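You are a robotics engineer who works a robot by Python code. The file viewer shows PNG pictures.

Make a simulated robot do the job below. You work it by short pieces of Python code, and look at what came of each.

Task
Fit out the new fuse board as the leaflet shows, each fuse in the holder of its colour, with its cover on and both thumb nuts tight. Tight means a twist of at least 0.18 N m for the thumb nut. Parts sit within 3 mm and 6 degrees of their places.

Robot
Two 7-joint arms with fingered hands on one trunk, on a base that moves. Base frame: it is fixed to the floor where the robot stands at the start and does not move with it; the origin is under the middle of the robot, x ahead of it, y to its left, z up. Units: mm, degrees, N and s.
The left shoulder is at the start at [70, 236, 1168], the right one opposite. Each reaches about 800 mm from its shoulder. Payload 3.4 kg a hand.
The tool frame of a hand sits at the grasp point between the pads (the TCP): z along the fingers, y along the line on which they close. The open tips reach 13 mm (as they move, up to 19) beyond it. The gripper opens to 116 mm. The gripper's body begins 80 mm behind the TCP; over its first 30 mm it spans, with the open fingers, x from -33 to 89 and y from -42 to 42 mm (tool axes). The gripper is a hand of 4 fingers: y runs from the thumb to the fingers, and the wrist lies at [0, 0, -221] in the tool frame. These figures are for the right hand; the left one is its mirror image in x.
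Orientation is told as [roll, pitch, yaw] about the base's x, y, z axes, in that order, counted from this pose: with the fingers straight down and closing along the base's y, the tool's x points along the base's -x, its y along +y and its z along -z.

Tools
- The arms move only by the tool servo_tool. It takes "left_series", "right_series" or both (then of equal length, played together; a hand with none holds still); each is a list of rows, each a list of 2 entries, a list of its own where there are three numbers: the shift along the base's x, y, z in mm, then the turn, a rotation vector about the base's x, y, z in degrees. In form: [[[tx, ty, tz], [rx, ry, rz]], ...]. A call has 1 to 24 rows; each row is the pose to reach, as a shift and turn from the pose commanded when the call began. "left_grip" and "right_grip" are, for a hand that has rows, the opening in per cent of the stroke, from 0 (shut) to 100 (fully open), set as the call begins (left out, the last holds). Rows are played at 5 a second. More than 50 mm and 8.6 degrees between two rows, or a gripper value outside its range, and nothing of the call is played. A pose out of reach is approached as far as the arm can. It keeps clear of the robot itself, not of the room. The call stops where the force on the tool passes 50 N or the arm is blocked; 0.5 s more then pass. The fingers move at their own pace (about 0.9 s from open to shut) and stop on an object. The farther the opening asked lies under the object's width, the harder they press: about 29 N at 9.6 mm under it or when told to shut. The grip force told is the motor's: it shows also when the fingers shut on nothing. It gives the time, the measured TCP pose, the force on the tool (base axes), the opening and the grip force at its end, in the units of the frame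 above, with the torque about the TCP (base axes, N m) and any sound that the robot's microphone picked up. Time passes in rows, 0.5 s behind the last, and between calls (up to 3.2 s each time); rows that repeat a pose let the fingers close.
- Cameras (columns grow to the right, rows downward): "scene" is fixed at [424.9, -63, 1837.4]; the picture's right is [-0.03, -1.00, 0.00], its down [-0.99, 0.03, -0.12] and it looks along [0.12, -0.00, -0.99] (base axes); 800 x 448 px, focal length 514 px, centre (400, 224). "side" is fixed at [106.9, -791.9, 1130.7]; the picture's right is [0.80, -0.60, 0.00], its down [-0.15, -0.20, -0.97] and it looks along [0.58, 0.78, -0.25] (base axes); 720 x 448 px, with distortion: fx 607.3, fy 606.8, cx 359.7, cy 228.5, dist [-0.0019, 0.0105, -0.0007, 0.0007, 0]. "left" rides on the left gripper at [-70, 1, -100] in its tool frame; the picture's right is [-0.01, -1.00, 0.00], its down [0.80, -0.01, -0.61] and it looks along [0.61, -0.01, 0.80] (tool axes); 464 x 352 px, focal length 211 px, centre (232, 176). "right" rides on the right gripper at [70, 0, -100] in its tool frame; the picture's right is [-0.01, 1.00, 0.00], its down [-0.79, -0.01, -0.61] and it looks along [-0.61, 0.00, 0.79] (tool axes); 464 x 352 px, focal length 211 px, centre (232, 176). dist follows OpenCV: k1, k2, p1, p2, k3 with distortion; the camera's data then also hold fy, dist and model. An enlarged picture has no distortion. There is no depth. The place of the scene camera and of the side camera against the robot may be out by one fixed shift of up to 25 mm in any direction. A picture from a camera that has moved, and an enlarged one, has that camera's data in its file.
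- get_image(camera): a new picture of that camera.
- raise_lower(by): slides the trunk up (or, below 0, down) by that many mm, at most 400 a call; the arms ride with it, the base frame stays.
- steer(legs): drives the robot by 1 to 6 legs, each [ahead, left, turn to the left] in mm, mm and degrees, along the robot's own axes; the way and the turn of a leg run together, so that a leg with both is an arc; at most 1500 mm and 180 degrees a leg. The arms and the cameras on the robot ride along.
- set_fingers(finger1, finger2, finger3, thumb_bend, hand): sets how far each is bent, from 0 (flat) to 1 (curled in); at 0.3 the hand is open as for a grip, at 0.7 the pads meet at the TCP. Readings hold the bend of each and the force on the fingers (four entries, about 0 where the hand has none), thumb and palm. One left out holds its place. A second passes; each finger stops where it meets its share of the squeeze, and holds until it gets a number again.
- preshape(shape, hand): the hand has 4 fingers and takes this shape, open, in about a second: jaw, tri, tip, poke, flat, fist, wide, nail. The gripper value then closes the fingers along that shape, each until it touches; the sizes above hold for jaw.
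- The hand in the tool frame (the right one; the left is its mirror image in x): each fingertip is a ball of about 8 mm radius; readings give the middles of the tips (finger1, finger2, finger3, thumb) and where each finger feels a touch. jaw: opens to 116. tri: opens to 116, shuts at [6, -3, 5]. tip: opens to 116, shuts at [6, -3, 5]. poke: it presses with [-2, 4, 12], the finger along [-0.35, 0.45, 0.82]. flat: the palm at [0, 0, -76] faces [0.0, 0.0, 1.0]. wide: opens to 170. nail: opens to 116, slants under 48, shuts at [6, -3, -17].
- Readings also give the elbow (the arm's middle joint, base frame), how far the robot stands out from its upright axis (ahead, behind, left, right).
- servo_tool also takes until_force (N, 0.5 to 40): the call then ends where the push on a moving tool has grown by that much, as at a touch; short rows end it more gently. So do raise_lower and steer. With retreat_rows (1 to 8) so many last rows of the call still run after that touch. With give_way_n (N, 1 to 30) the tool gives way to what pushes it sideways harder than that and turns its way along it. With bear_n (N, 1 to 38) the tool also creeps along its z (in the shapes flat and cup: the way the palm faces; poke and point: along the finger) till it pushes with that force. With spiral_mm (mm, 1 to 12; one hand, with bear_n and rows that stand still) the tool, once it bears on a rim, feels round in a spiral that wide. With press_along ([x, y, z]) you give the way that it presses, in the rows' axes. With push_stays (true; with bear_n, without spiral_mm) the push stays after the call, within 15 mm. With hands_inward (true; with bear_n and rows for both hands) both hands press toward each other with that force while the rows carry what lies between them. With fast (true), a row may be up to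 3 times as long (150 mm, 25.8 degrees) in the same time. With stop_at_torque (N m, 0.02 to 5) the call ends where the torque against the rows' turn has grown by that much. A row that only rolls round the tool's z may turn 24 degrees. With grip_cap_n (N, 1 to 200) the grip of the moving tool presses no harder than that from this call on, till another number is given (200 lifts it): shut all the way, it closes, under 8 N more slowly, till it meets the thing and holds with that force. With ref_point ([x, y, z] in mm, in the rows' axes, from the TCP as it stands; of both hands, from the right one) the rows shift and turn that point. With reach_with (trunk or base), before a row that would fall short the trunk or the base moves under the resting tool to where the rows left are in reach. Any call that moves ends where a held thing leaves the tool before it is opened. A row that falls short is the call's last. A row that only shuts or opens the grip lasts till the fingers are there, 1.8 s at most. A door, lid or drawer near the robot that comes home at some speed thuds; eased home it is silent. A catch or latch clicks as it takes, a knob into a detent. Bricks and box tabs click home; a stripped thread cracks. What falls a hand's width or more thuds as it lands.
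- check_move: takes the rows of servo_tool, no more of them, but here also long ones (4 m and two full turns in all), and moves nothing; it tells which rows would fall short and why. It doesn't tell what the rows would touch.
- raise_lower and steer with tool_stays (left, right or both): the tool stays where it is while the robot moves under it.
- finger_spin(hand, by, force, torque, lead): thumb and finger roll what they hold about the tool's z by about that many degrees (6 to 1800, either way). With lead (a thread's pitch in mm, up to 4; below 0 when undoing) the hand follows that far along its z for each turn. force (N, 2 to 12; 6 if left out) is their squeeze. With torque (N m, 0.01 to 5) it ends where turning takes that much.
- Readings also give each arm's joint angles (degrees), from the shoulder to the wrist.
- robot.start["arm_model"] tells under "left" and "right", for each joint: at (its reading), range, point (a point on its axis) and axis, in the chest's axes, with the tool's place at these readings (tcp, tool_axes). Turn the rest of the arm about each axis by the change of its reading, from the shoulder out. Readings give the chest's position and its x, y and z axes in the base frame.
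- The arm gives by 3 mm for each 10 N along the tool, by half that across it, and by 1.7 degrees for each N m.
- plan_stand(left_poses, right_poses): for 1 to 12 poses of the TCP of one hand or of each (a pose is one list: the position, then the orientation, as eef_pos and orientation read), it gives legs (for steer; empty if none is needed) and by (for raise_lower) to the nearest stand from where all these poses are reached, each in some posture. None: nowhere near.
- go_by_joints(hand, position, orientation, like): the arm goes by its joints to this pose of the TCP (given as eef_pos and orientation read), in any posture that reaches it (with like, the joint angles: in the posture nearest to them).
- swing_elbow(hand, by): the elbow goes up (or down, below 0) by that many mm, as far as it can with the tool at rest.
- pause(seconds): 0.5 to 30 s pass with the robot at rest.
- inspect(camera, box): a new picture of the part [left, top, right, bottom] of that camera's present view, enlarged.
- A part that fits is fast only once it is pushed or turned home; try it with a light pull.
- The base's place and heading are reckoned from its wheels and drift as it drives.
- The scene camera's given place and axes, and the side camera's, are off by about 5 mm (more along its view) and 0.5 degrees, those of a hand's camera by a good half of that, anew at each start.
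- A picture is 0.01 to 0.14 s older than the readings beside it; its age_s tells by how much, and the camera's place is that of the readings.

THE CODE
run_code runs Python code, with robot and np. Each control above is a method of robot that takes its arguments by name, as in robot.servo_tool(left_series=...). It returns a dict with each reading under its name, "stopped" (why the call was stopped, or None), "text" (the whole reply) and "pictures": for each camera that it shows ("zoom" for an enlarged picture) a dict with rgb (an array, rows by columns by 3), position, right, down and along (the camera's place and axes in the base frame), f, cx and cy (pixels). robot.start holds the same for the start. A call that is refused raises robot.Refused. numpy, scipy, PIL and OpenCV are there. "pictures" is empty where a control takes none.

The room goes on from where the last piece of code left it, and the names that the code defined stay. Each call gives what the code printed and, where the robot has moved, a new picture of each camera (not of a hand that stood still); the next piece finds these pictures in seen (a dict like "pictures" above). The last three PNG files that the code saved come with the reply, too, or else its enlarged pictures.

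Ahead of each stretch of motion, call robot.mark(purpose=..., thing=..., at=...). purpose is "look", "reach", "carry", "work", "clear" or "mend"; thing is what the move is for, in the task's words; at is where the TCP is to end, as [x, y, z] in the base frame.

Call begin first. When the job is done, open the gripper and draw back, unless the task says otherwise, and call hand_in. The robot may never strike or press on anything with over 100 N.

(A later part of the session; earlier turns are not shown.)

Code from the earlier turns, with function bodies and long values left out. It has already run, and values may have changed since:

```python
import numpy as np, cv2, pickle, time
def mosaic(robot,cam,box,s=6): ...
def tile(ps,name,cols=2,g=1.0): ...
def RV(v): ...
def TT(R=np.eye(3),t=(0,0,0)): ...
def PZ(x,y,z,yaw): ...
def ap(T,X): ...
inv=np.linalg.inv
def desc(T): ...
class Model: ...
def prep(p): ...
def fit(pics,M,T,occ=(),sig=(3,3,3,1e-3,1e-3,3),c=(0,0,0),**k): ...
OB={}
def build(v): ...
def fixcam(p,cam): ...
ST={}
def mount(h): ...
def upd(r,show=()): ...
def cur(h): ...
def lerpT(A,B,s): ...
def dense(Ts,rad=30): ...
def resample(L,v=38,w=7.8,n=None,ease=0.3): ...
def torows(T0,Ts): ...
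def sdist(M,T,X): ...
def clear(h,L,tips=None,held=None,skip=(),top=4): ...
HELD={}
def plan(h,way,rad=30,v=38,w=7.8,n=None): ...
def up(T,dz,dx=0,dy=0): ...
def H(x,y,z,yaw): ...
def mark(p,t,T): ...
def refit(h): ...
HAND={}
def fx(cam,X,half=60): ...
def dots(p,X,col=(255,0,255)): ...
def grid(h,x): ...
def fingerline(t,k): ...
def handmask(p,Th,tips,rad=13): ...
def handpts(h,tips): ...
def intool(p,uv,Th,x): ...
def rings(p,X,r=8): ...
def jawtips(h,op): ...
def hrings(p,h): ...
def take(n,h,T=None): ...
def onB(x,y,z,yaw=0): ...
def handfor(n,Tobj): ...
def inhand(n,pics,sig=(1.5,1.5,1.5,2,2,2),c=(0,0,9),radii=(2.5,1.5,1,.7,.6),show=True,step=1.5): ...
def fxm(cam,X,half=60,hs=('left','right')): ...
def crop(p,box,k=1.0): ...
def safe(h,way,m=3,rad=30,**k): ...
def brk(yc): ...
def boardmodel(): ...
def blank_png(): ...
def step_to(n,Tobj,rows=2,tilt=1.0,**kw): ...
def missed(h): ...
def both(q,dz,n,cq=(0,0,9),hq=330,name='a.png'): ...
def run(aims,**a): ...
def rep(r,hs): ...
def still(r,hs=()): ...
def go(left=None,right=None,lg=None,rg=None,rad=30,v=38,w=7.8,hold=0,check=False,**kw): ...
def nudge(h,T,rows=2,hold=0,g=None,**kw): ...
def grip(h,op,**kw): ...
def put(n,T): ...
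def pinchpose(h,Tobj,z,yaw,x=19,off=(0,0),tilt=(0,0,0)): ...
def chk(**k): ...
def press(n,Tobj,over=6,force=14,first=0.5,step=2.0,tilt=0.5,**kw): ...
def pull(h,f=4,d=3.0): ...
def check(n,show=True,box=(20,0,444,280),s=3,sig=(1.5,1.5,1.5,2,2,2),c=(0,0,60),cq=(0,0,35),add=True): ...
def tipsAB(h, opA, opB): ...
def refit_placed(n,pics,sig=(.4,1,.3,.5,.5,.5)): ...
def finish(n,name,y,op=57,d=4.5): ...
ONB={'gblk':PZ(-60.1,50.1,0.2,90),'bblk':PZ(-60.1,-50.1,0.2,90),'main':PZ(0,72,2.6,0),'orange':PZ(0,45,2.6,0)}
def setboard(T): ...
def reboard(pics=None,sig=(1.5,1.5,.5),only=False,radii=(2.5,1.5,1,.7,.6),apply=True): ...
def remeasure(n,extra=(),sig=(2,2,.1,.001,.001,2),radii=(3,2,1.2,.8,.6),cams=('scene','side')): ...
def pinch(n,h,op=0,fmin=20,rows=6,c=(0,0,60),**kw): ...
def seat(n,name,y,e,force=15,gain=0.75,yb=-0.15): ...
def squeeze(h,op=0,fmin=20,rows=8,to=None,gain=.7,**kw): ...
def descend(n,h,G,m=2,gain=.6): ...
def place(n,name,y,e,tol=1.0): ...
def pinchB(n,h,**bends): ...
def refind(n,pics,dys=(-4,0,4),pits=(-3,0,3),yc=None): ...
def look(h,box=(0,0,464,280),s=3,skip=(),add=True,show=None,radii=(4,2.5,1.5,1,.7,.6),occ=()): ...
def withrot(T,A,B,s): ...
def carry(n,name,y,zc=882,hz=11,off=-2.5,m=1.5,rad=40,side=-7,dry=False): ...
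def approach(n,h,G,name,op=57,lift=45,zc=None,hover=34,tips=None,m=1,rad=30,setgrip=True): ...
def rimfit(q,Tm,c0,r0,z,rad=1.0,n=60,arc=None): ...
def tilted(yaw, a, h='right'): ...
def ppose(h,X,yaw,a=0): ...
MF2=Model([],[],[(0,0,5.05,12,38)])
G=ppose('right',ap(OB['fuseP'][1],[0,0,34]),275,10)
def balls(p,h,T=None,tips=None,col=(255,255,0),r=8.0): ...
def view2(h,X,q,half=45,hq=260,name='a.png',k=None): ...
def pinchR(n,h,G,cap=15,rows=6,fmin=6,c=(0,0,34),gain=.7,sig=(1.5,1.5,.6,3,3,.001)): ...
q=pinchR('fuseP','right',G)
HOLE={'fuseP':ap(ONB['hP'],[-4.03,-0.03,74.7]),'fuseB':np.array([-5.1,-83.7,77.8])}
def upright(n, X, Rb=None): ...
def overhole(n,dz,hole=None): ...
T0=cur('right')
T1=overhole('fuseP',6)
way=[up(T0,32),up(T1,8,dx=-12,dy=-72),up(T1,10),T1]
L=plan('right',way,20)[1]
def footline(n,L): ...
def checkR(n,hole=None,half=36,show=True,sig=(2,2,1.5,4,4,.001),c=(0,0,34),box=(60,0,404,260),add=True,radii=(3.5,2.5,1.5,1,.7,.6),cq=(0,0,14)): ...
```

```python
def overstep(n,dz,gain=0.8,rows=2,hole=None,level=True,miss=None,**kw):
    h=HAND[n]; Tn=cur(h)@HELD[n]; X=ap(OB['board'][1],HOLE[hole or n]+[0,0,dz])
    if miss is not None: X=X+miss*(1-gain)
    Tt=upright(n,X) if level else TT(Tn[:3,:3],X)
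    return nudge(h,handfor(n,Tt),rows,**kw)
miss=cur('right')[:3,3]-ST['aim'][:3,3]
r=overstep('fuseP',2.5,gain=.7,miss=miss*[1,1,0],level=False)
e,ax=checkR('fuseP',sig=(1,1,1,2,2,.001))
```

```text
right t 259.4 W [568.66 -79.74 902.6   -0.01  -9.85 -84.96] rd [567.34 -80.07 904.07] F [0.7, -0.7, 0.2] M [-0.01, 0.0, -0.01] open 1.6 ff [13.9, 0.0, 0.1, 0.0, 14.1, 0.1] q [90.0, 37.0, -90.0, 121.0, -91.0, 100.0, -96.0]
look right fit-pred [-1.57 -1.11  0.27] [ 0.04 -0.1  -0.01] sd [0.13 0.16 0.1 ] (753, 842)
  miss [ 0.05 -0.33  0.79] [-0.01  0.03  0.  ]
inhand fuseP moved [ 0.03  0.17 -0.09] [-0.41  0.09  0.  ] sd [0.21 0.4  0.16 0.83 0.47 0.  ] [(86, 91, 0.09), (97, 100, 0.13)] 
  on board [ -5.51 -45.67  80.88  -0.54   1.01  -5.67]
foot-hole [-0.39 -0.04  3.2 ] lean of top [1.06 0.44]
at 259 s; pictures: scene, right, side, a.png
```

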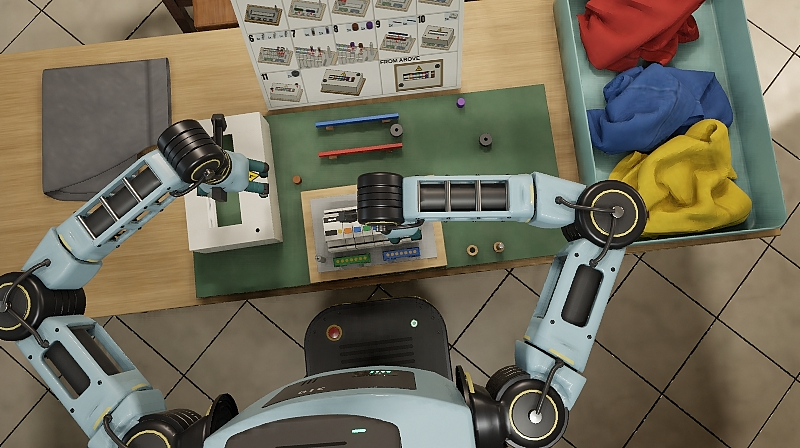

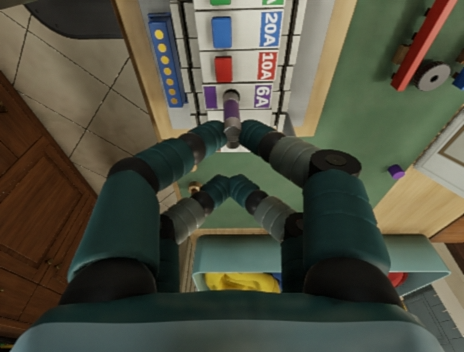

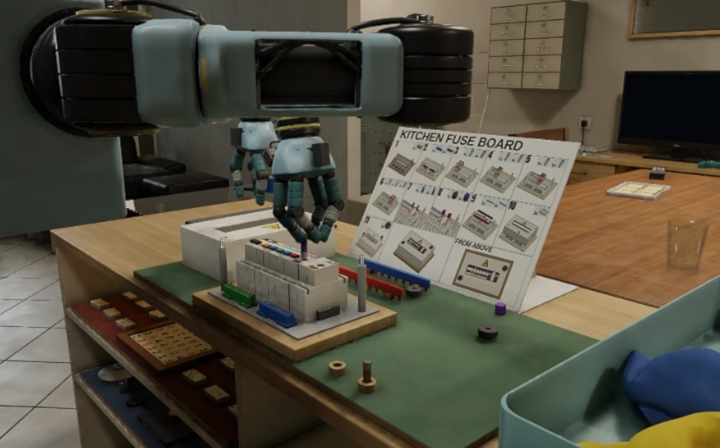

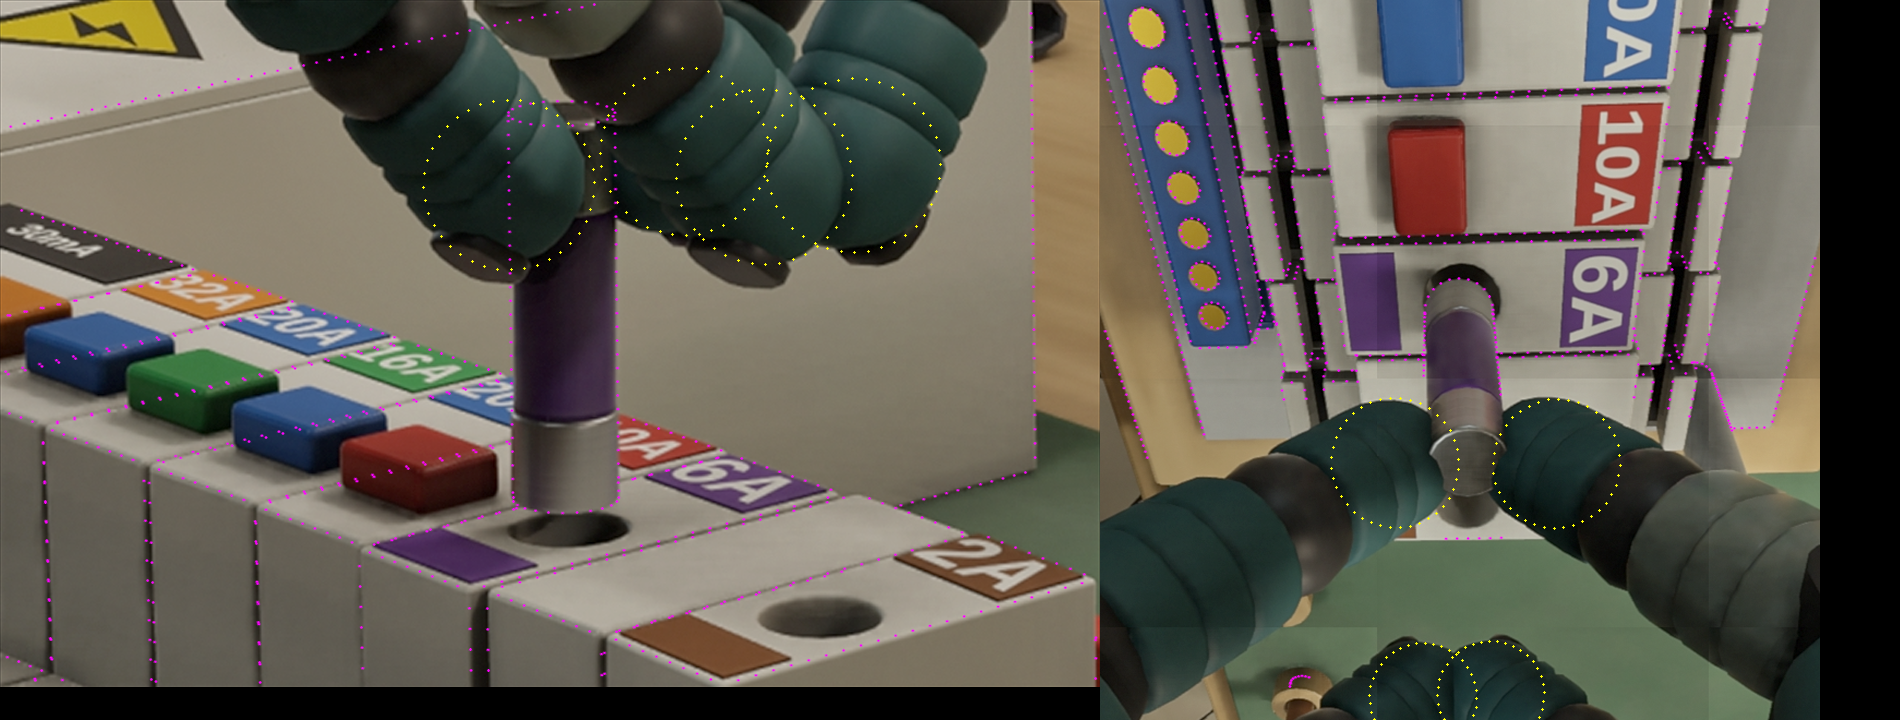

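```python
def pushdown(n,dxy,depth,force=8,step=4.0,first=0.6,**kw):
    h=HAND[n]; T0=cur(h); d=OB['board'][1][:3,:3]@[dxy[0],dxy[1],0]; T1=TT(t=d)@T0
    Ts=[up(T1,-first)]+[up(T1,-z) for z in np.linspace(first,depth,int(np.ceil((depth-first)/step))+1)[1:]]
    ST['aim']=Ts[-1]
    return run({h:Ts[-1]},**{h+'_series':torows(T0,Ts)},until_force=force,**kw)
mark('work','purple fuse',overhole('fuseP',-26))
r=pushdown('fuseP',(0.25,0.0),3.2+29,force=7)
print(r['right_fingertips'],r.get('right_touch'))
q=look('right',box=(60,0,404,260),s=4,add=False); OB['fuseP'][1]=cur('right')@HELD['fuseP']
print(desc(inv(OB['board'][1])@OB['fuseP'][1]), ap(inv(OB['board'][1])@cur('right'),ST['right_tips']))
view2('right',ap(OB['fuseP'][1],[0,0,30]),q,half=30,hq=330)
```

```text
right t 261.9 W [570.53 -79.06 876.85   0.06  -9.64 -84.91] rd [569.55 -80.27 876.47] F [0.8, 1.6, 2.4] M [0.05, 0.04, 0.03] open 2.7 ff [16.1, 0.0, 0.0, 0.0, 14.9, 0.1] q [87.0, 38.0, -92.0, 121.0, -95.0, 97.0, -97.0]
   >> stopped in row 9 (right hand): the force on the tool changed by as much as was asked; the commanded pose now lies on the row's line, as far along as the tool got
[[19.4, 9.8, 4.4], [-18.9, 3.8, 4.1], [-18.7, -6.3, 3.4], [17.9, -9.1, 4.5]] [[19.7, 5.8, 5.6], None, None, [19.1, -3.4, 4.2]]
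look right fit-pred [-0.72 -1.95 -0.46] [-0.01 -0.01 -0.02] sd [0.13 0.16 0.1 ] (618, 670)
[ -4.46 -46.56  53.95  -0.33   0.93  -5.62] [[  5.57 -49.08  87.47]
 [ -0.84 -86.72  94.17]
 [-10.94 -86.29  94.82]
 [-13.35 -50.37  87.6 ]]
at 262 s; pictures: scene, right, side, a.png
```

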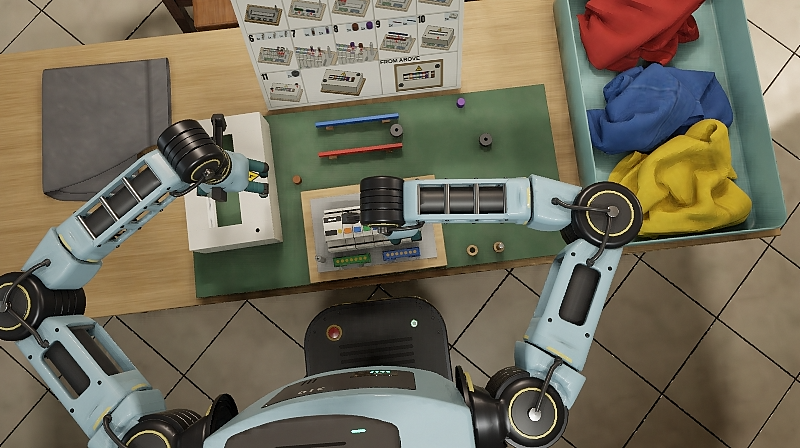

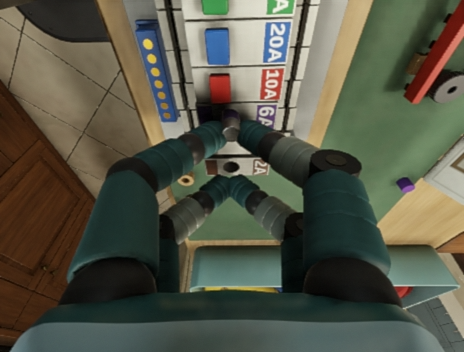

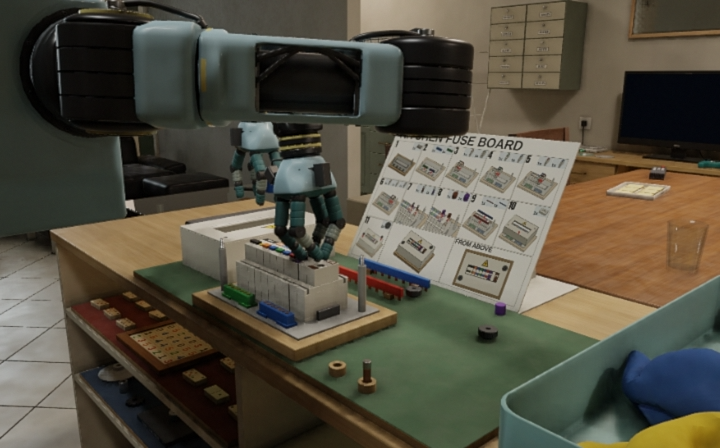

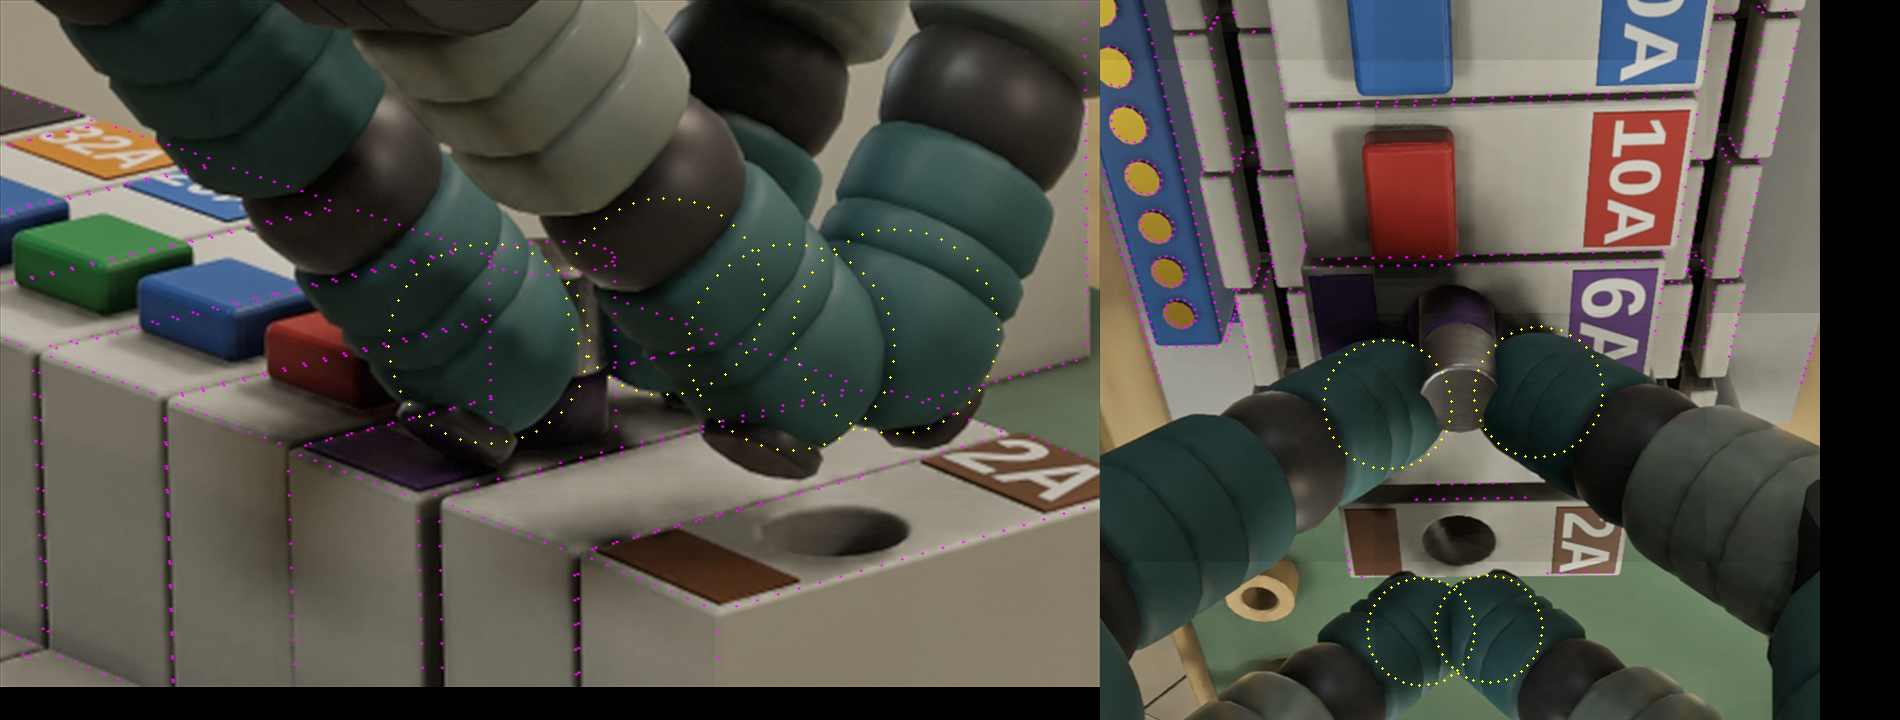

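```python
T0=cur('right'); Tf=OB['fuseP'][1]
mark('clear','purple fuse',up(T0,17))
Ts=[up(T0,1),up(T0,1.5),up(T0,8),up(T0,17)]
r=run({'right':Ts[-1]},right_series=torows(T0,Ts),right_grip=22/1.16)
print(r['text'][-200:])
put('fuseP',TT(OB['board'][1][:3,:3],ap(OB['board'][1],HOLE['fuseP']+[0,0,-26])))
q=look('right',box=(60,0,404,260),s=4,add=False,skip=['fuseP'])
MF3=Model([],[],[(0,0,5.05,27,38)])
def fusefit(n,q=None):
    X=ap(OB[n][1],[0,0,32]); pics=[fxm('side',X,30)]+([q] if q is not None else [fxm('scene',X,30)])
    for p in pics: prep(p)
    T,sd,info=fit(pics,MF3,OB[n][1],[],sig=(1,1,3,1,1,.001),c=(0,0,33),radii=(3.5,2.5,1.5,1,.7,.6),step=.8)
    print(n,'top on board',ap(inv(OB['board'][1])@T,[0,0,38]),desc(inv(OB['board'][1])@T),sd,info); OB[n][1]=T
fusefit('fuseP',q)
view2('right',ap(OB['fuseP'][1],[0,0,30]),q,half=30,hq=330)
```

```text
right t 263.1 W [569.8  -81.   893.39   0.06  -9.65 -84.93] rd [570.15 -81.27 891.77] F [0.1, 0.1, -0.5] M [-0.03, 0.0, -0.01] open 23.0 ff [0.0, 0.1, 0.0, 0.0, 0.1, 0.0] q [89.0, 38.0, -90.0, 121.0, -93.0, 99.0, -97.0]
93.8, 7.6, 5.0]
stands out: [562.0, 263.0, 483.0, 438.0]
chest position: [196.8, 7.5, 1125.9]
chest axes: [[0.9963, 0.0854, -0.0028], [-0.0854, 0.9963, -0.0003], [0.0028, 0.0005, 1.0]]
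stops so far: 1
look right fit-pred [-0.32 -0.51  0.96] [ 0.04 -0.13 -0.02] sd [0.13 0.16 0.1 ] (685, 765)
fuseP top on board [ -5.67 -45.    89.6 ] [ -5.75 -44.89  51.6    0.17   0.12   0.  ] [0.07 0.11 0.1  0.75 0.64 0.  ] [(115, 133, 0.12), (118, 132, 0.12)]
at 263 s; pictures: scene, right, side, a.png
```

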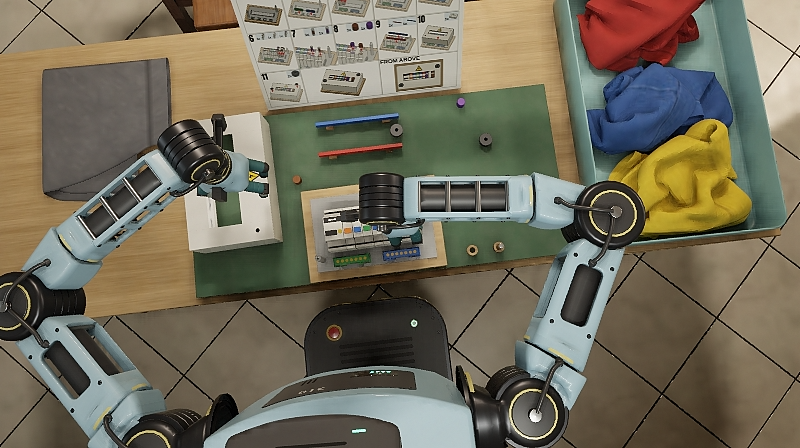

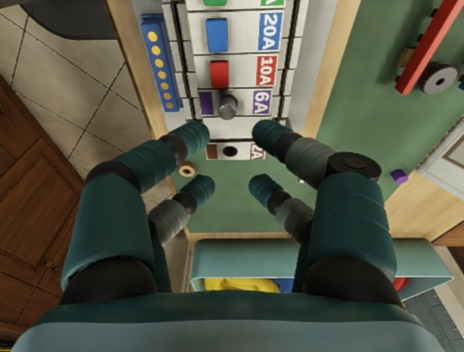

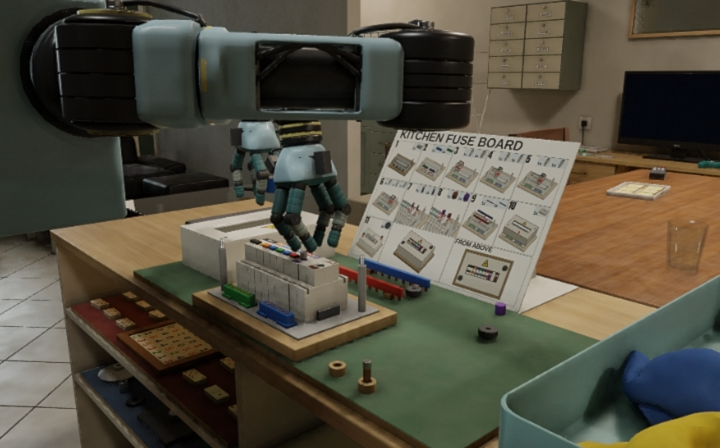

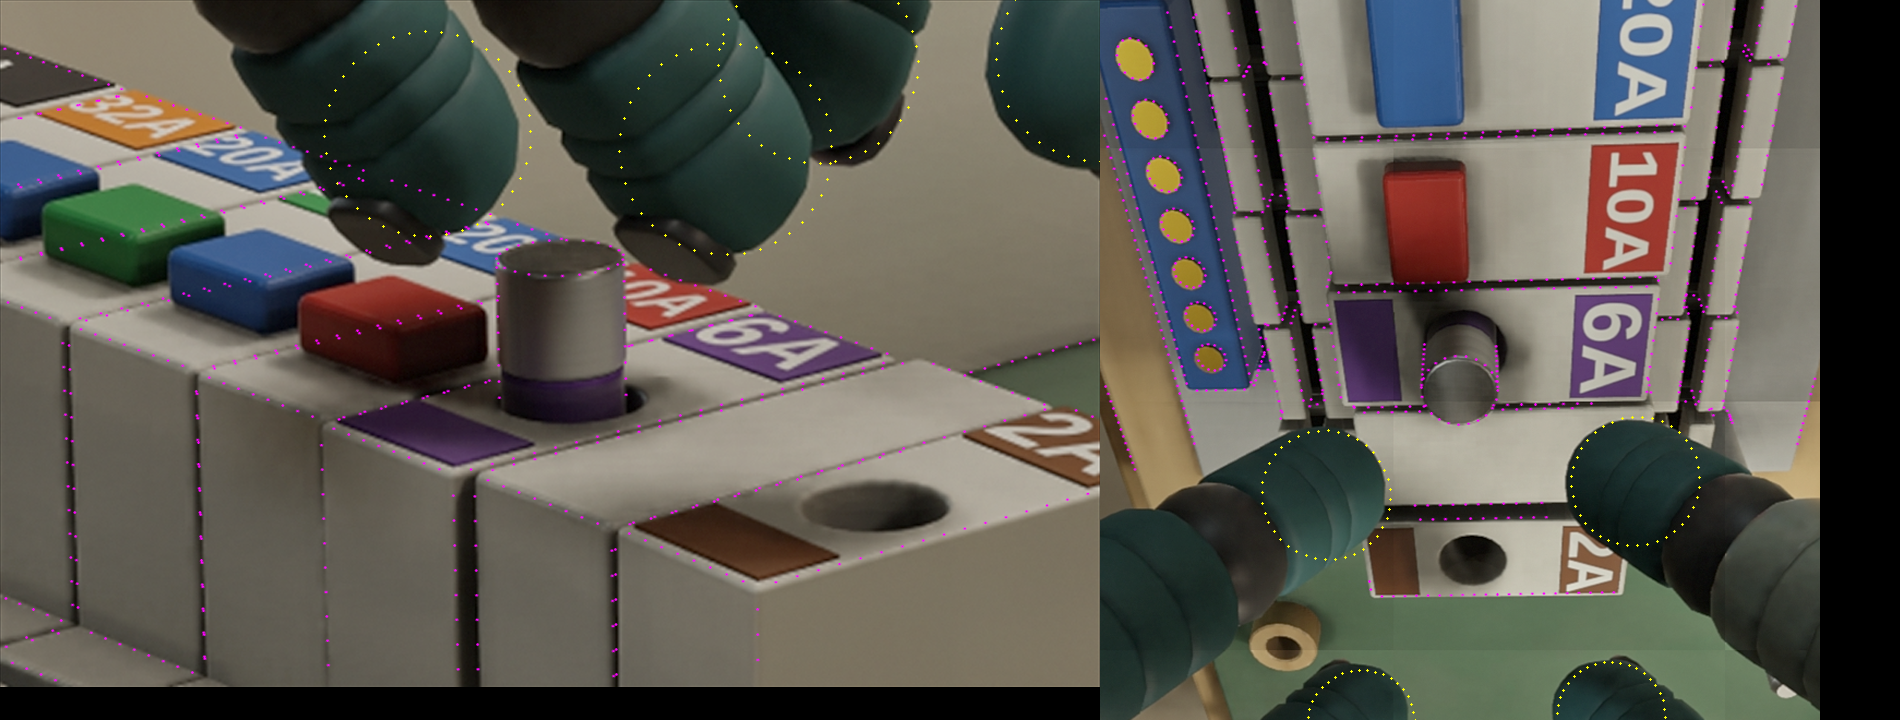

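```python
T0=cur('right'); TBd=OB['board'][1]
pc=ap(inv(TBd)@T0,[19,0,4.7]); print(pc)
d=TBd[:3,:3]@np.array([-5.6-pc[0],-44.3-pc[1],0]); T1=TT(t=d)@T0
Ts=[lerpT(T0,T1,.5),T1,up(T1,-1.5)]+[up(T1,-z) for z in(4,6.5,9,11.5,14)]+[up(T1,-8),up(T1,-1)]
mark('work','purple fuse',up(T1,-8))
r=run({'right':up(T1,-1)},right_series=torows(T0,Ts),right_grip=0,until_force=14,retreat_rows=2)
print(r['text'][-400:])
q=look('right',box=(60,0,404,260),s=4,add=False,skip=['fuseP']); print(ap(inv(TBd)@cur('right'),ST['right_tips']))
fusefit('fuseP',q)
view2('right',ap(OB['fuseP'][1],[0,0,30]),q,half=30,hq=330)
```

```text
[ -3.39 -49.82 103.5 ]
right t 266.2 W [567.93 -76.03 891.71  -0.    -9.81 -84.95] rd [566.75 -74.17 893.07] F [0.3, 0.0, -0.2] M [-0.03, -0.01, 0.01] open 0.3 ff [0.0, 0.1, 0.0, 0.0, 0.1, 0.0] q [88.0, 36.0, -90.0, 121.0, -93.0, 99.0, -96.0]
   >> a touch in row 9; it went on from row 10
: [532.6, -338.0, 1118.9]
right joints allow a turn about the tool's z of: [270.0, -70.0]
a touch in row 9; it went on from row 10
trunk travel left (down, up): [-632.0, 308.0]
robot x, y, heading: [193.8, 7.6, 5.0]
stands out: [562.0, 263.0, 483.0, 432.0]
chest position: [196.7, 7.6, 1125.8]
chest axes: [[0.9963, 0.0854, -0.0028], [-0.0854, 0.9963, -0.0003], [0.0028, 0.0006, 1.0]]
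stops so far: 1
look right fit-pred [-0.06 -0.66  1.06] [ 0.09 -0.05 -0.06] sd [0.13 0.16 0.1 ] (693, 770)
[[ -1.2  -43.57 103.16]
 [ -1.73 -80.63 110.07]
 [-11.53 -80.75 110.51]
 [-10.21 -44.34 103.4 ]]
fuseP top on board [ -5.5  -44.42  89.42] [ -5.67 -44.    51.42   0.63   0.26   0.  ] [0.1  0.16 0.11 0.78 0.75 0.  ] [(109, 133, 0.12), (49, 59, 0.17)]
at 266 s; pictures: scene, right, side, a.png
```

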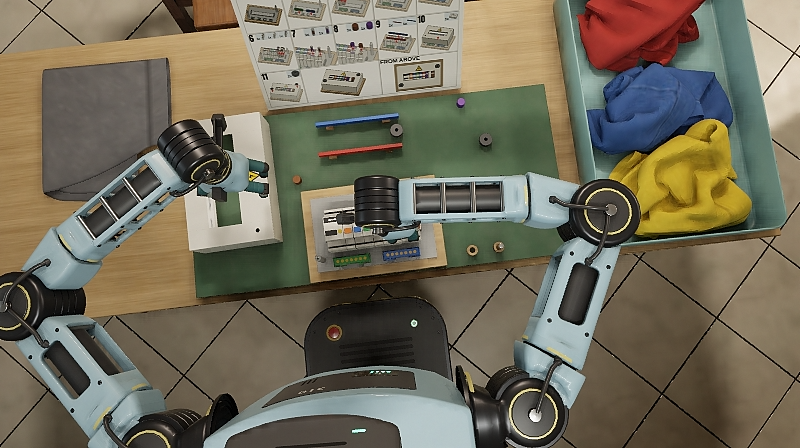

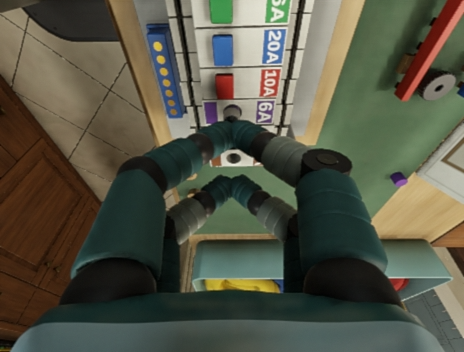

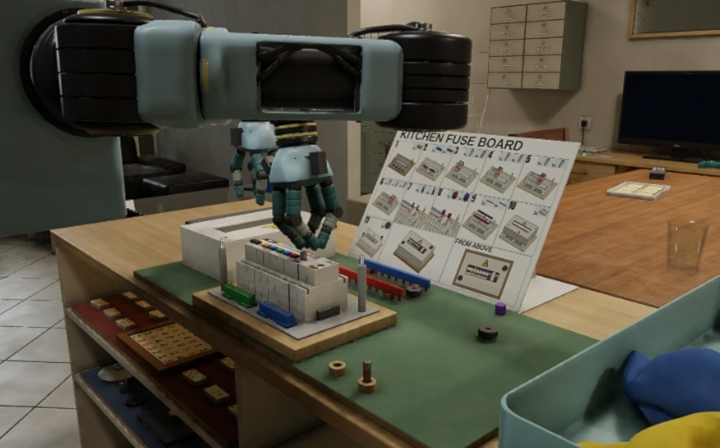

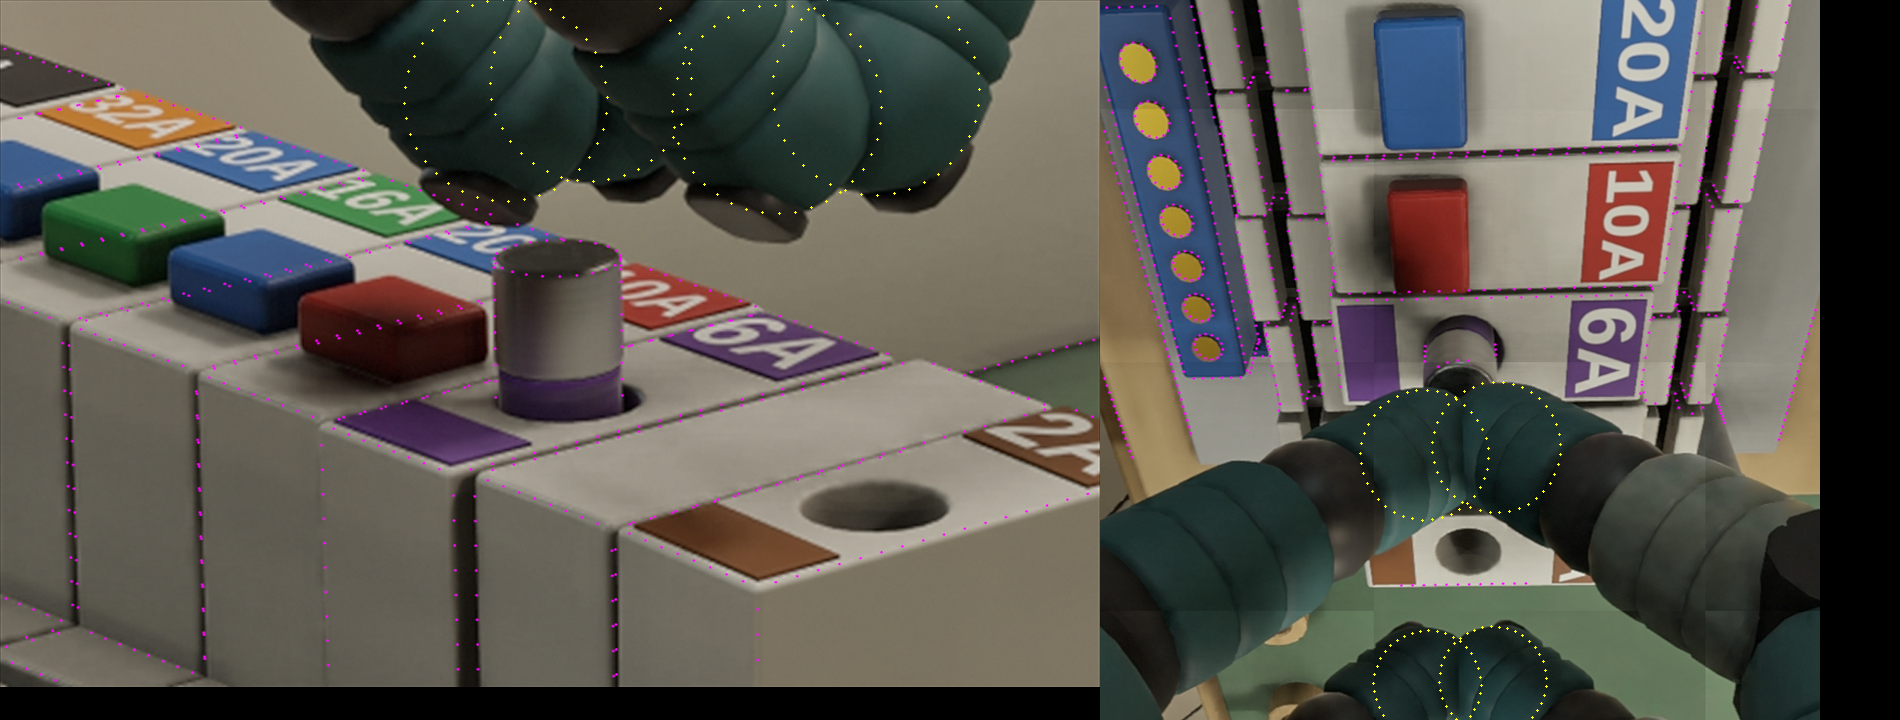

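```python
OB['fuseP'][1]=TT(TBd[:3,:3],ap(TBd,[-5.6,-44.8,51.6])); ONB['fuseP']=inv(TBd)@OB['fuseP'][1]
T0=cur('right')
for yaw in (275,265,255):
    G=ppose('right',ap(OB['fuseB'][1],[0,0,34]),yaw,10)
    way=[up(T0,10,dy=-25),withrot(up(G,T0[2,3]-G[2,3]-10,dx=20,dy=75),T0,G,.7),up(G,40,dy=8),up(G,16)]
    t=go(right=way+[G],check=True); print(yaw,t)
    if t.startswith('every'): break
safe('right',way,tips=jawtips('right',24),m=3,skip=['mat'])
mark('reach','brown fuse',G)
r=go(right=way,rg=24)
OB['fuseB'][0]=MF2
q=look('right'); missed('right')
view2('right',ap(OB['fuseB'][1],[0,0,40]),q,half=35)
```

```text
275 every row is in reach
clear [(11.3, 'fuseB', 'f4', 1.0), (11.5, 'fuseP', 'f1', 0.0), (16.7, 'hP', 'f1', 0.0), (18.3, 'red', 'f1', 0.0)]
right t 269.2 W [ 522.7  -289.12  815.57    0.    -10.    -85.  ] rd [ 523.18 -287.68  814.4 ] F [0.2, -0.7, -0.3] M [-0.01, -0.01, 0.0] open 24.4 ff [0.0, 0.0, 0.0, 0.0, 0.0, 0.0] q [77.0, 87.0, -98.0, 140.0, -112.0, 86.0, -124.0]
look right fit-pred [-1.08 -1.55  1.56] [-0.05 -0.03 -0.02] sd [0.68 0.87 2.03] (43, 50)
  miss [-0.44  0.81  0.73] [-0.01  0.03  0.08]
at 269 s; pictures: scene, right, side, a.png
```

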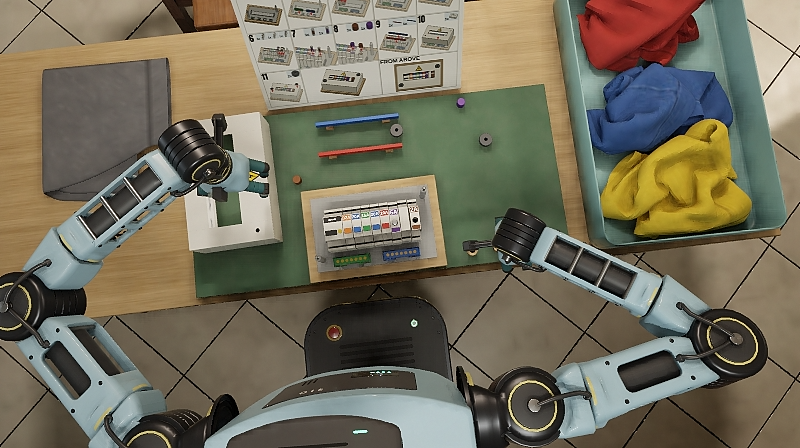

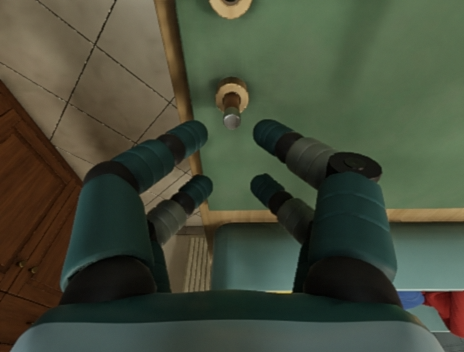

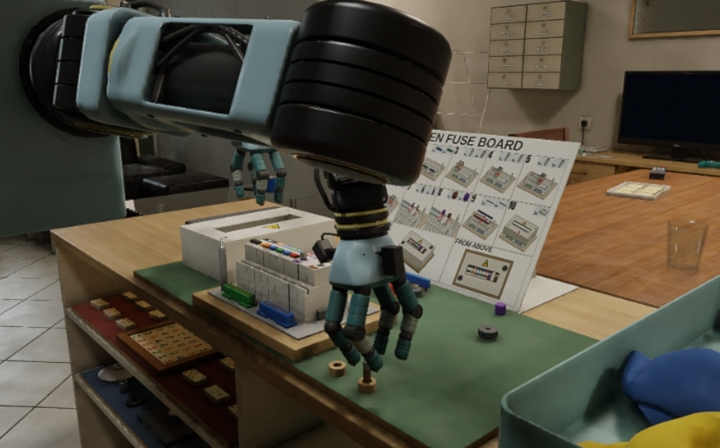

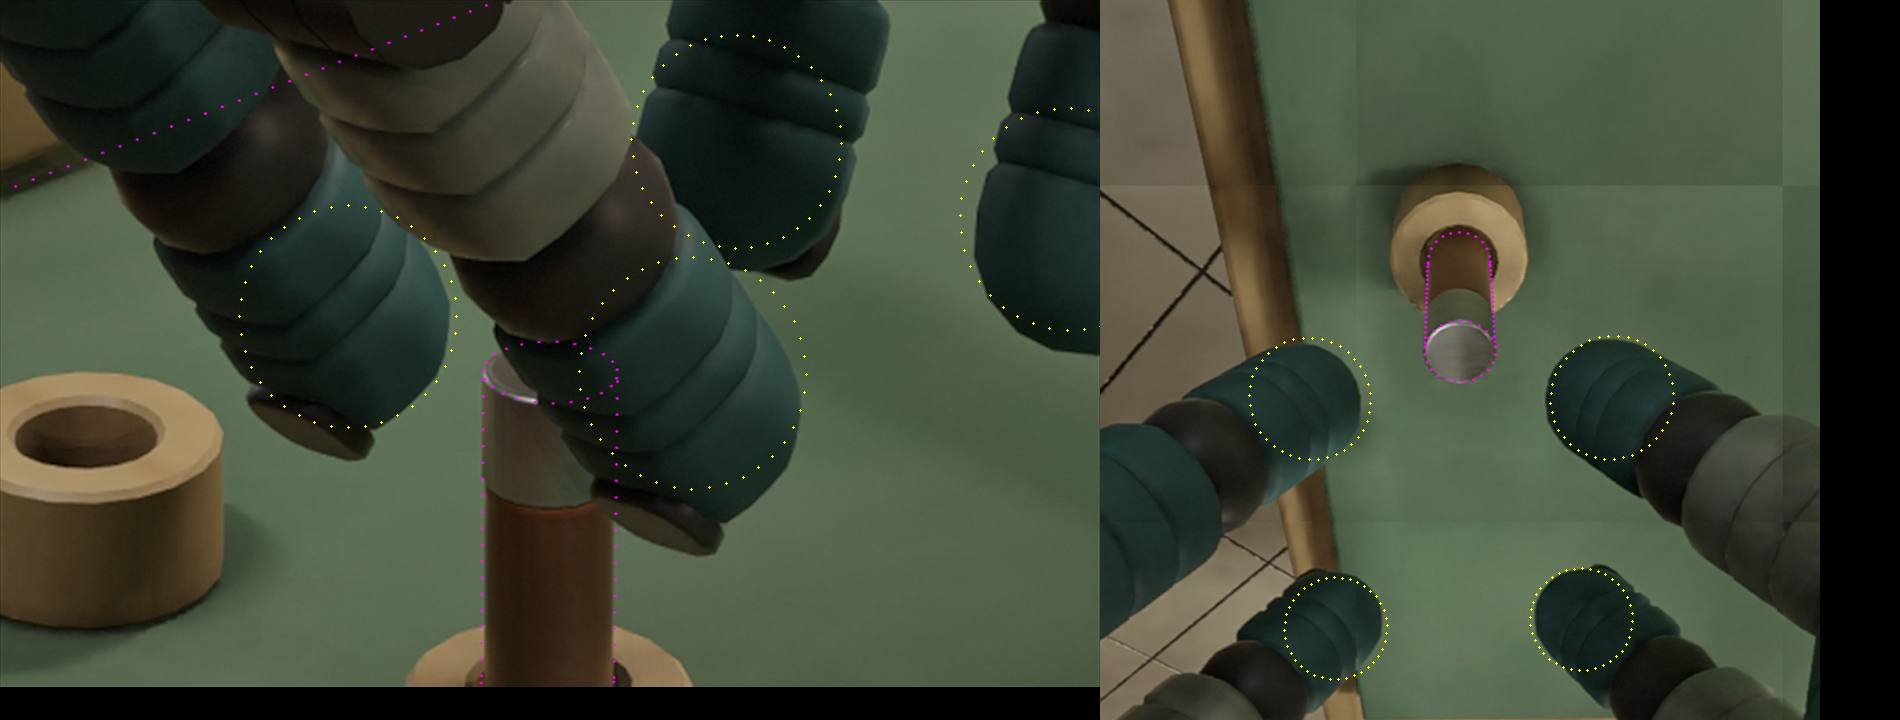

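```python
ST['right_fit']=TT(G[:3,:3],ST['aim'][:3,3]+[-0.4,0.3,-0.8])
G2=TT(t=[-0.1,0.1,-0.2])@G
r=go(right=[up(G2,8),G2],v=18)
r=squeeze('right',0,6,5,grip_cap_n=15)
take('fuseB','right'); OB['fuseB'][0]=OB['fuseP'][0]; print(ap(HELD['fuseB'],[0,0,34]))
p=mosaic(robot,'right',[132,40,332,200],4); dz=fx('side',ap(OB['fuseB'][1],[0,0,30]),30)
tile([dz,p],'a.png',g=.8)
```

```text
right t 270.2 W [ 522.6  -289.02  799.37    0.    -10.    -85.  ] rd [ 521.59 -289.19  800.6 ] F [0.3, -0.5, 1.1] M [0.01, 0.04, 0.02] open 24.4 ff [0.0, 0.1, 0.0, 0.0, 0.1, 0.0] q [75.0, 86.0, -99.0, 139.0, -115.0, 84.0, -124.0]
right t 272.5 W [ 522.6  -289.02  799.37    0.    -10.    -85.  ] rd [ 521.59 -289.09  800.6 ] F [0.07, -0.13, 0.0] M [0.03, -0.03, 0.0] open 5.4 ff [9.7, 0.0, 0.1, 0.0, 9.3, 0.0] q [75.0, 86.0, -99.0, 139.0, -115.0, 83.0, -124.0]
[[18.5, 9.4, 4.7], [-18.6, 5.0, 4.1], [-19.2, -5.6, 4.3], [19.3, -10.3, 4.5]] [[20.4, 4.9, 3.7], None, None, [20.3, -5.2, 3.1]]
[18.86  0.09  4.52]
at 272 s; pictures: scene, right, side, a.png
```

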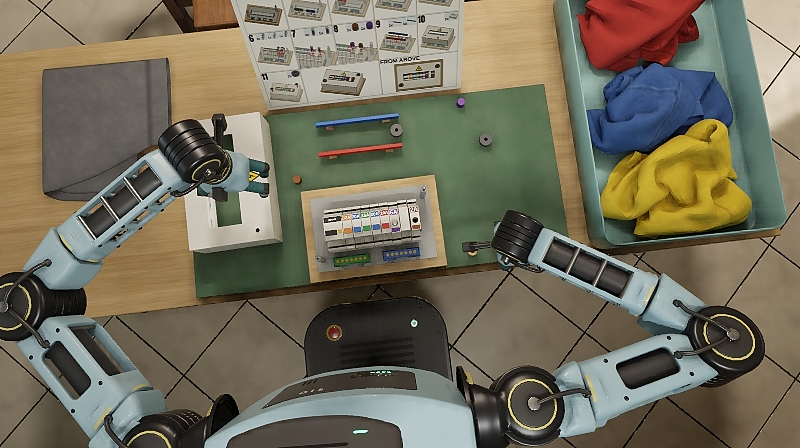

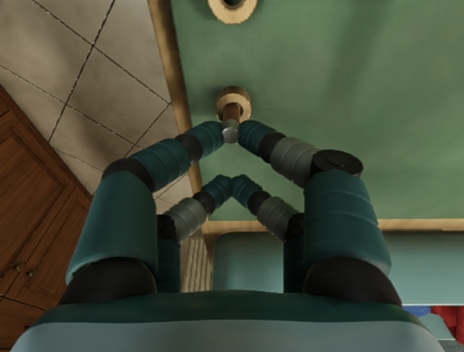

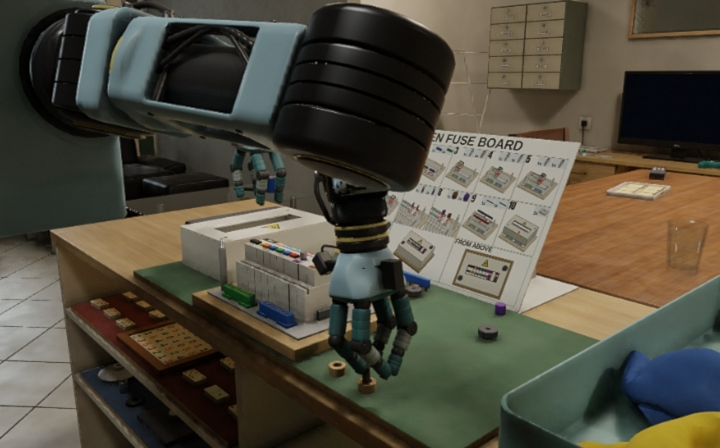

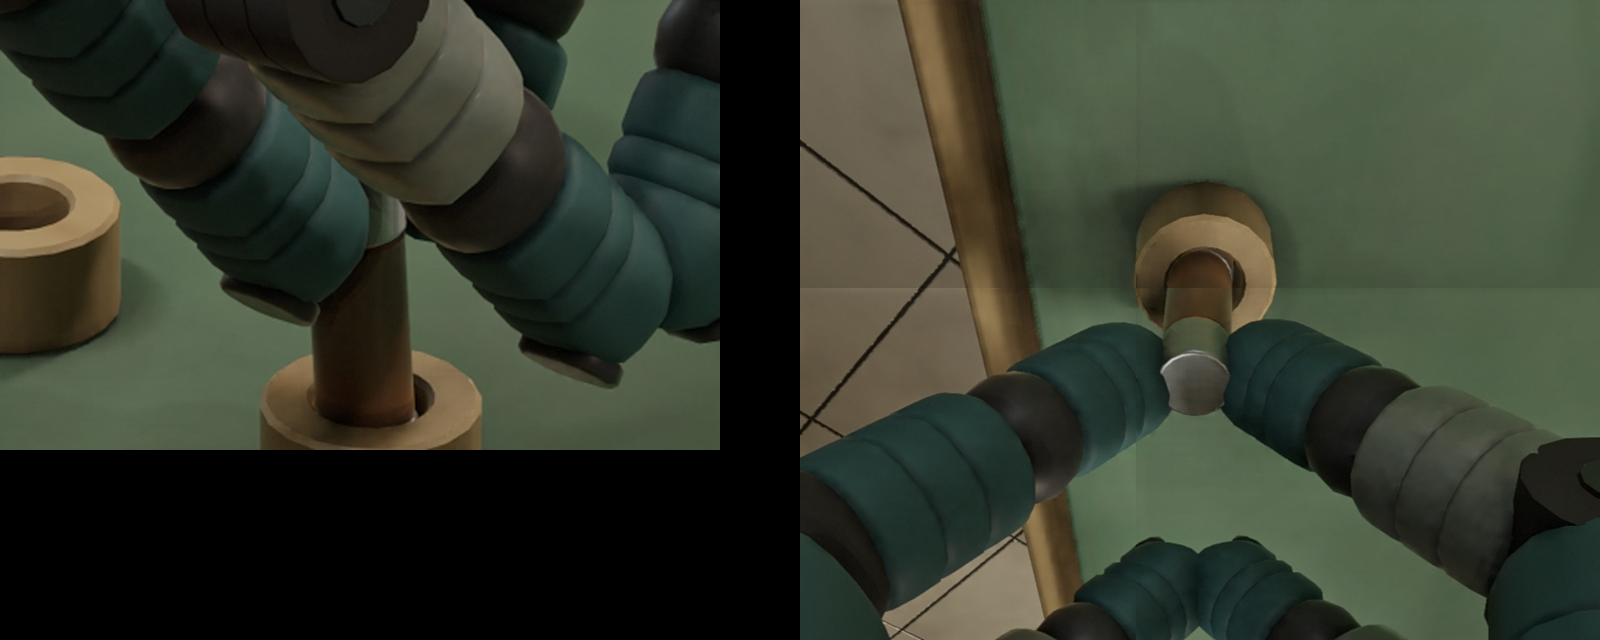

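```python
HELD['fuseB']=HELD['fuseB']@inv(HELD['fuseB'])@TT(t=[1.3,-0.3,0])@HELD['fuseB']
T0=cur('right'); T1=overhole('fuseB',5)
way=[up(T0,32),up(T1,6,dx=-14,dy=-62),up(T1,8),T1]
L=plan('right',way,20)[1]; print(clear('right',L[len(L)//6:],held='fuseB',skip=['mat','fuseB']))
chk(right=way,rad=20)
mark('carry','brown fuse',overhole('fuseB',-24))
r=go(right=way,rad=20,v=30)
e,ax=checkR('fuseB',sig=(2,2,1.5,5,5,.001),radii=(4.5,3.5,2.5,1.5,1,.7,.6))
q=ST['q']
print('hole',rimfit(q,TBd,HOLE['fuseB'][:2],5.75,77.8,rad=1.2,arc=(np.pi*0.0,np.pi*1.0)))
```

```text
[(4.7, 'hB', 'held', np.float64(1.0)), (8.1, 'blank', 'held', np.float64(1.0)), (24.9, 'hP', 'held', np.float64(1.0)), (28.8, 'fuseP', 'held', np.float64(1.0))]
every row is in reach
right t 275.7 W [ 572.62 -116.27  906.19    0.08  -10.26  -85.01] rd [ 571.75 -115.86  907.98] F [-0.9, 0.7, -1.0] M [-0.02, -0.01, 0.02] open 4.7 ff [12.5, 0.0, 0.1, 0.1, 12.8, 0.1] q [89.0, 45.0, -88.0, 125.0, -92.0, 101.0, -101.0]
look right fit-pred [-1.48 -0.35  0.28] [-0.18 -0.08  0.04] sd [0.14 0.19 0.12] (647, 743)
  miss [-0.47  0.13  1.57] [0.08 0.05 0.07]
inhand fuseB moved [-0.05  1.14  1.42] [-1.36 -1.09  0.  ] sd [0.42 0.75 0.16 1.45 0.84 0.  ] [(76, 81, 0.07), (95, 96, 0.14)] 
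  on board [ -4.98 -83.19  85.83  -1.28  -1.04  -5.62]
foot-hole [0.12 0.51 8.03] lean of top [-0.91  1.37]
hole (array([ -5.19, -84.01,   5.99]), 60, np.float64(0.22864084835811604))
at 276 s; pictures: scene, right, side, a.png
```

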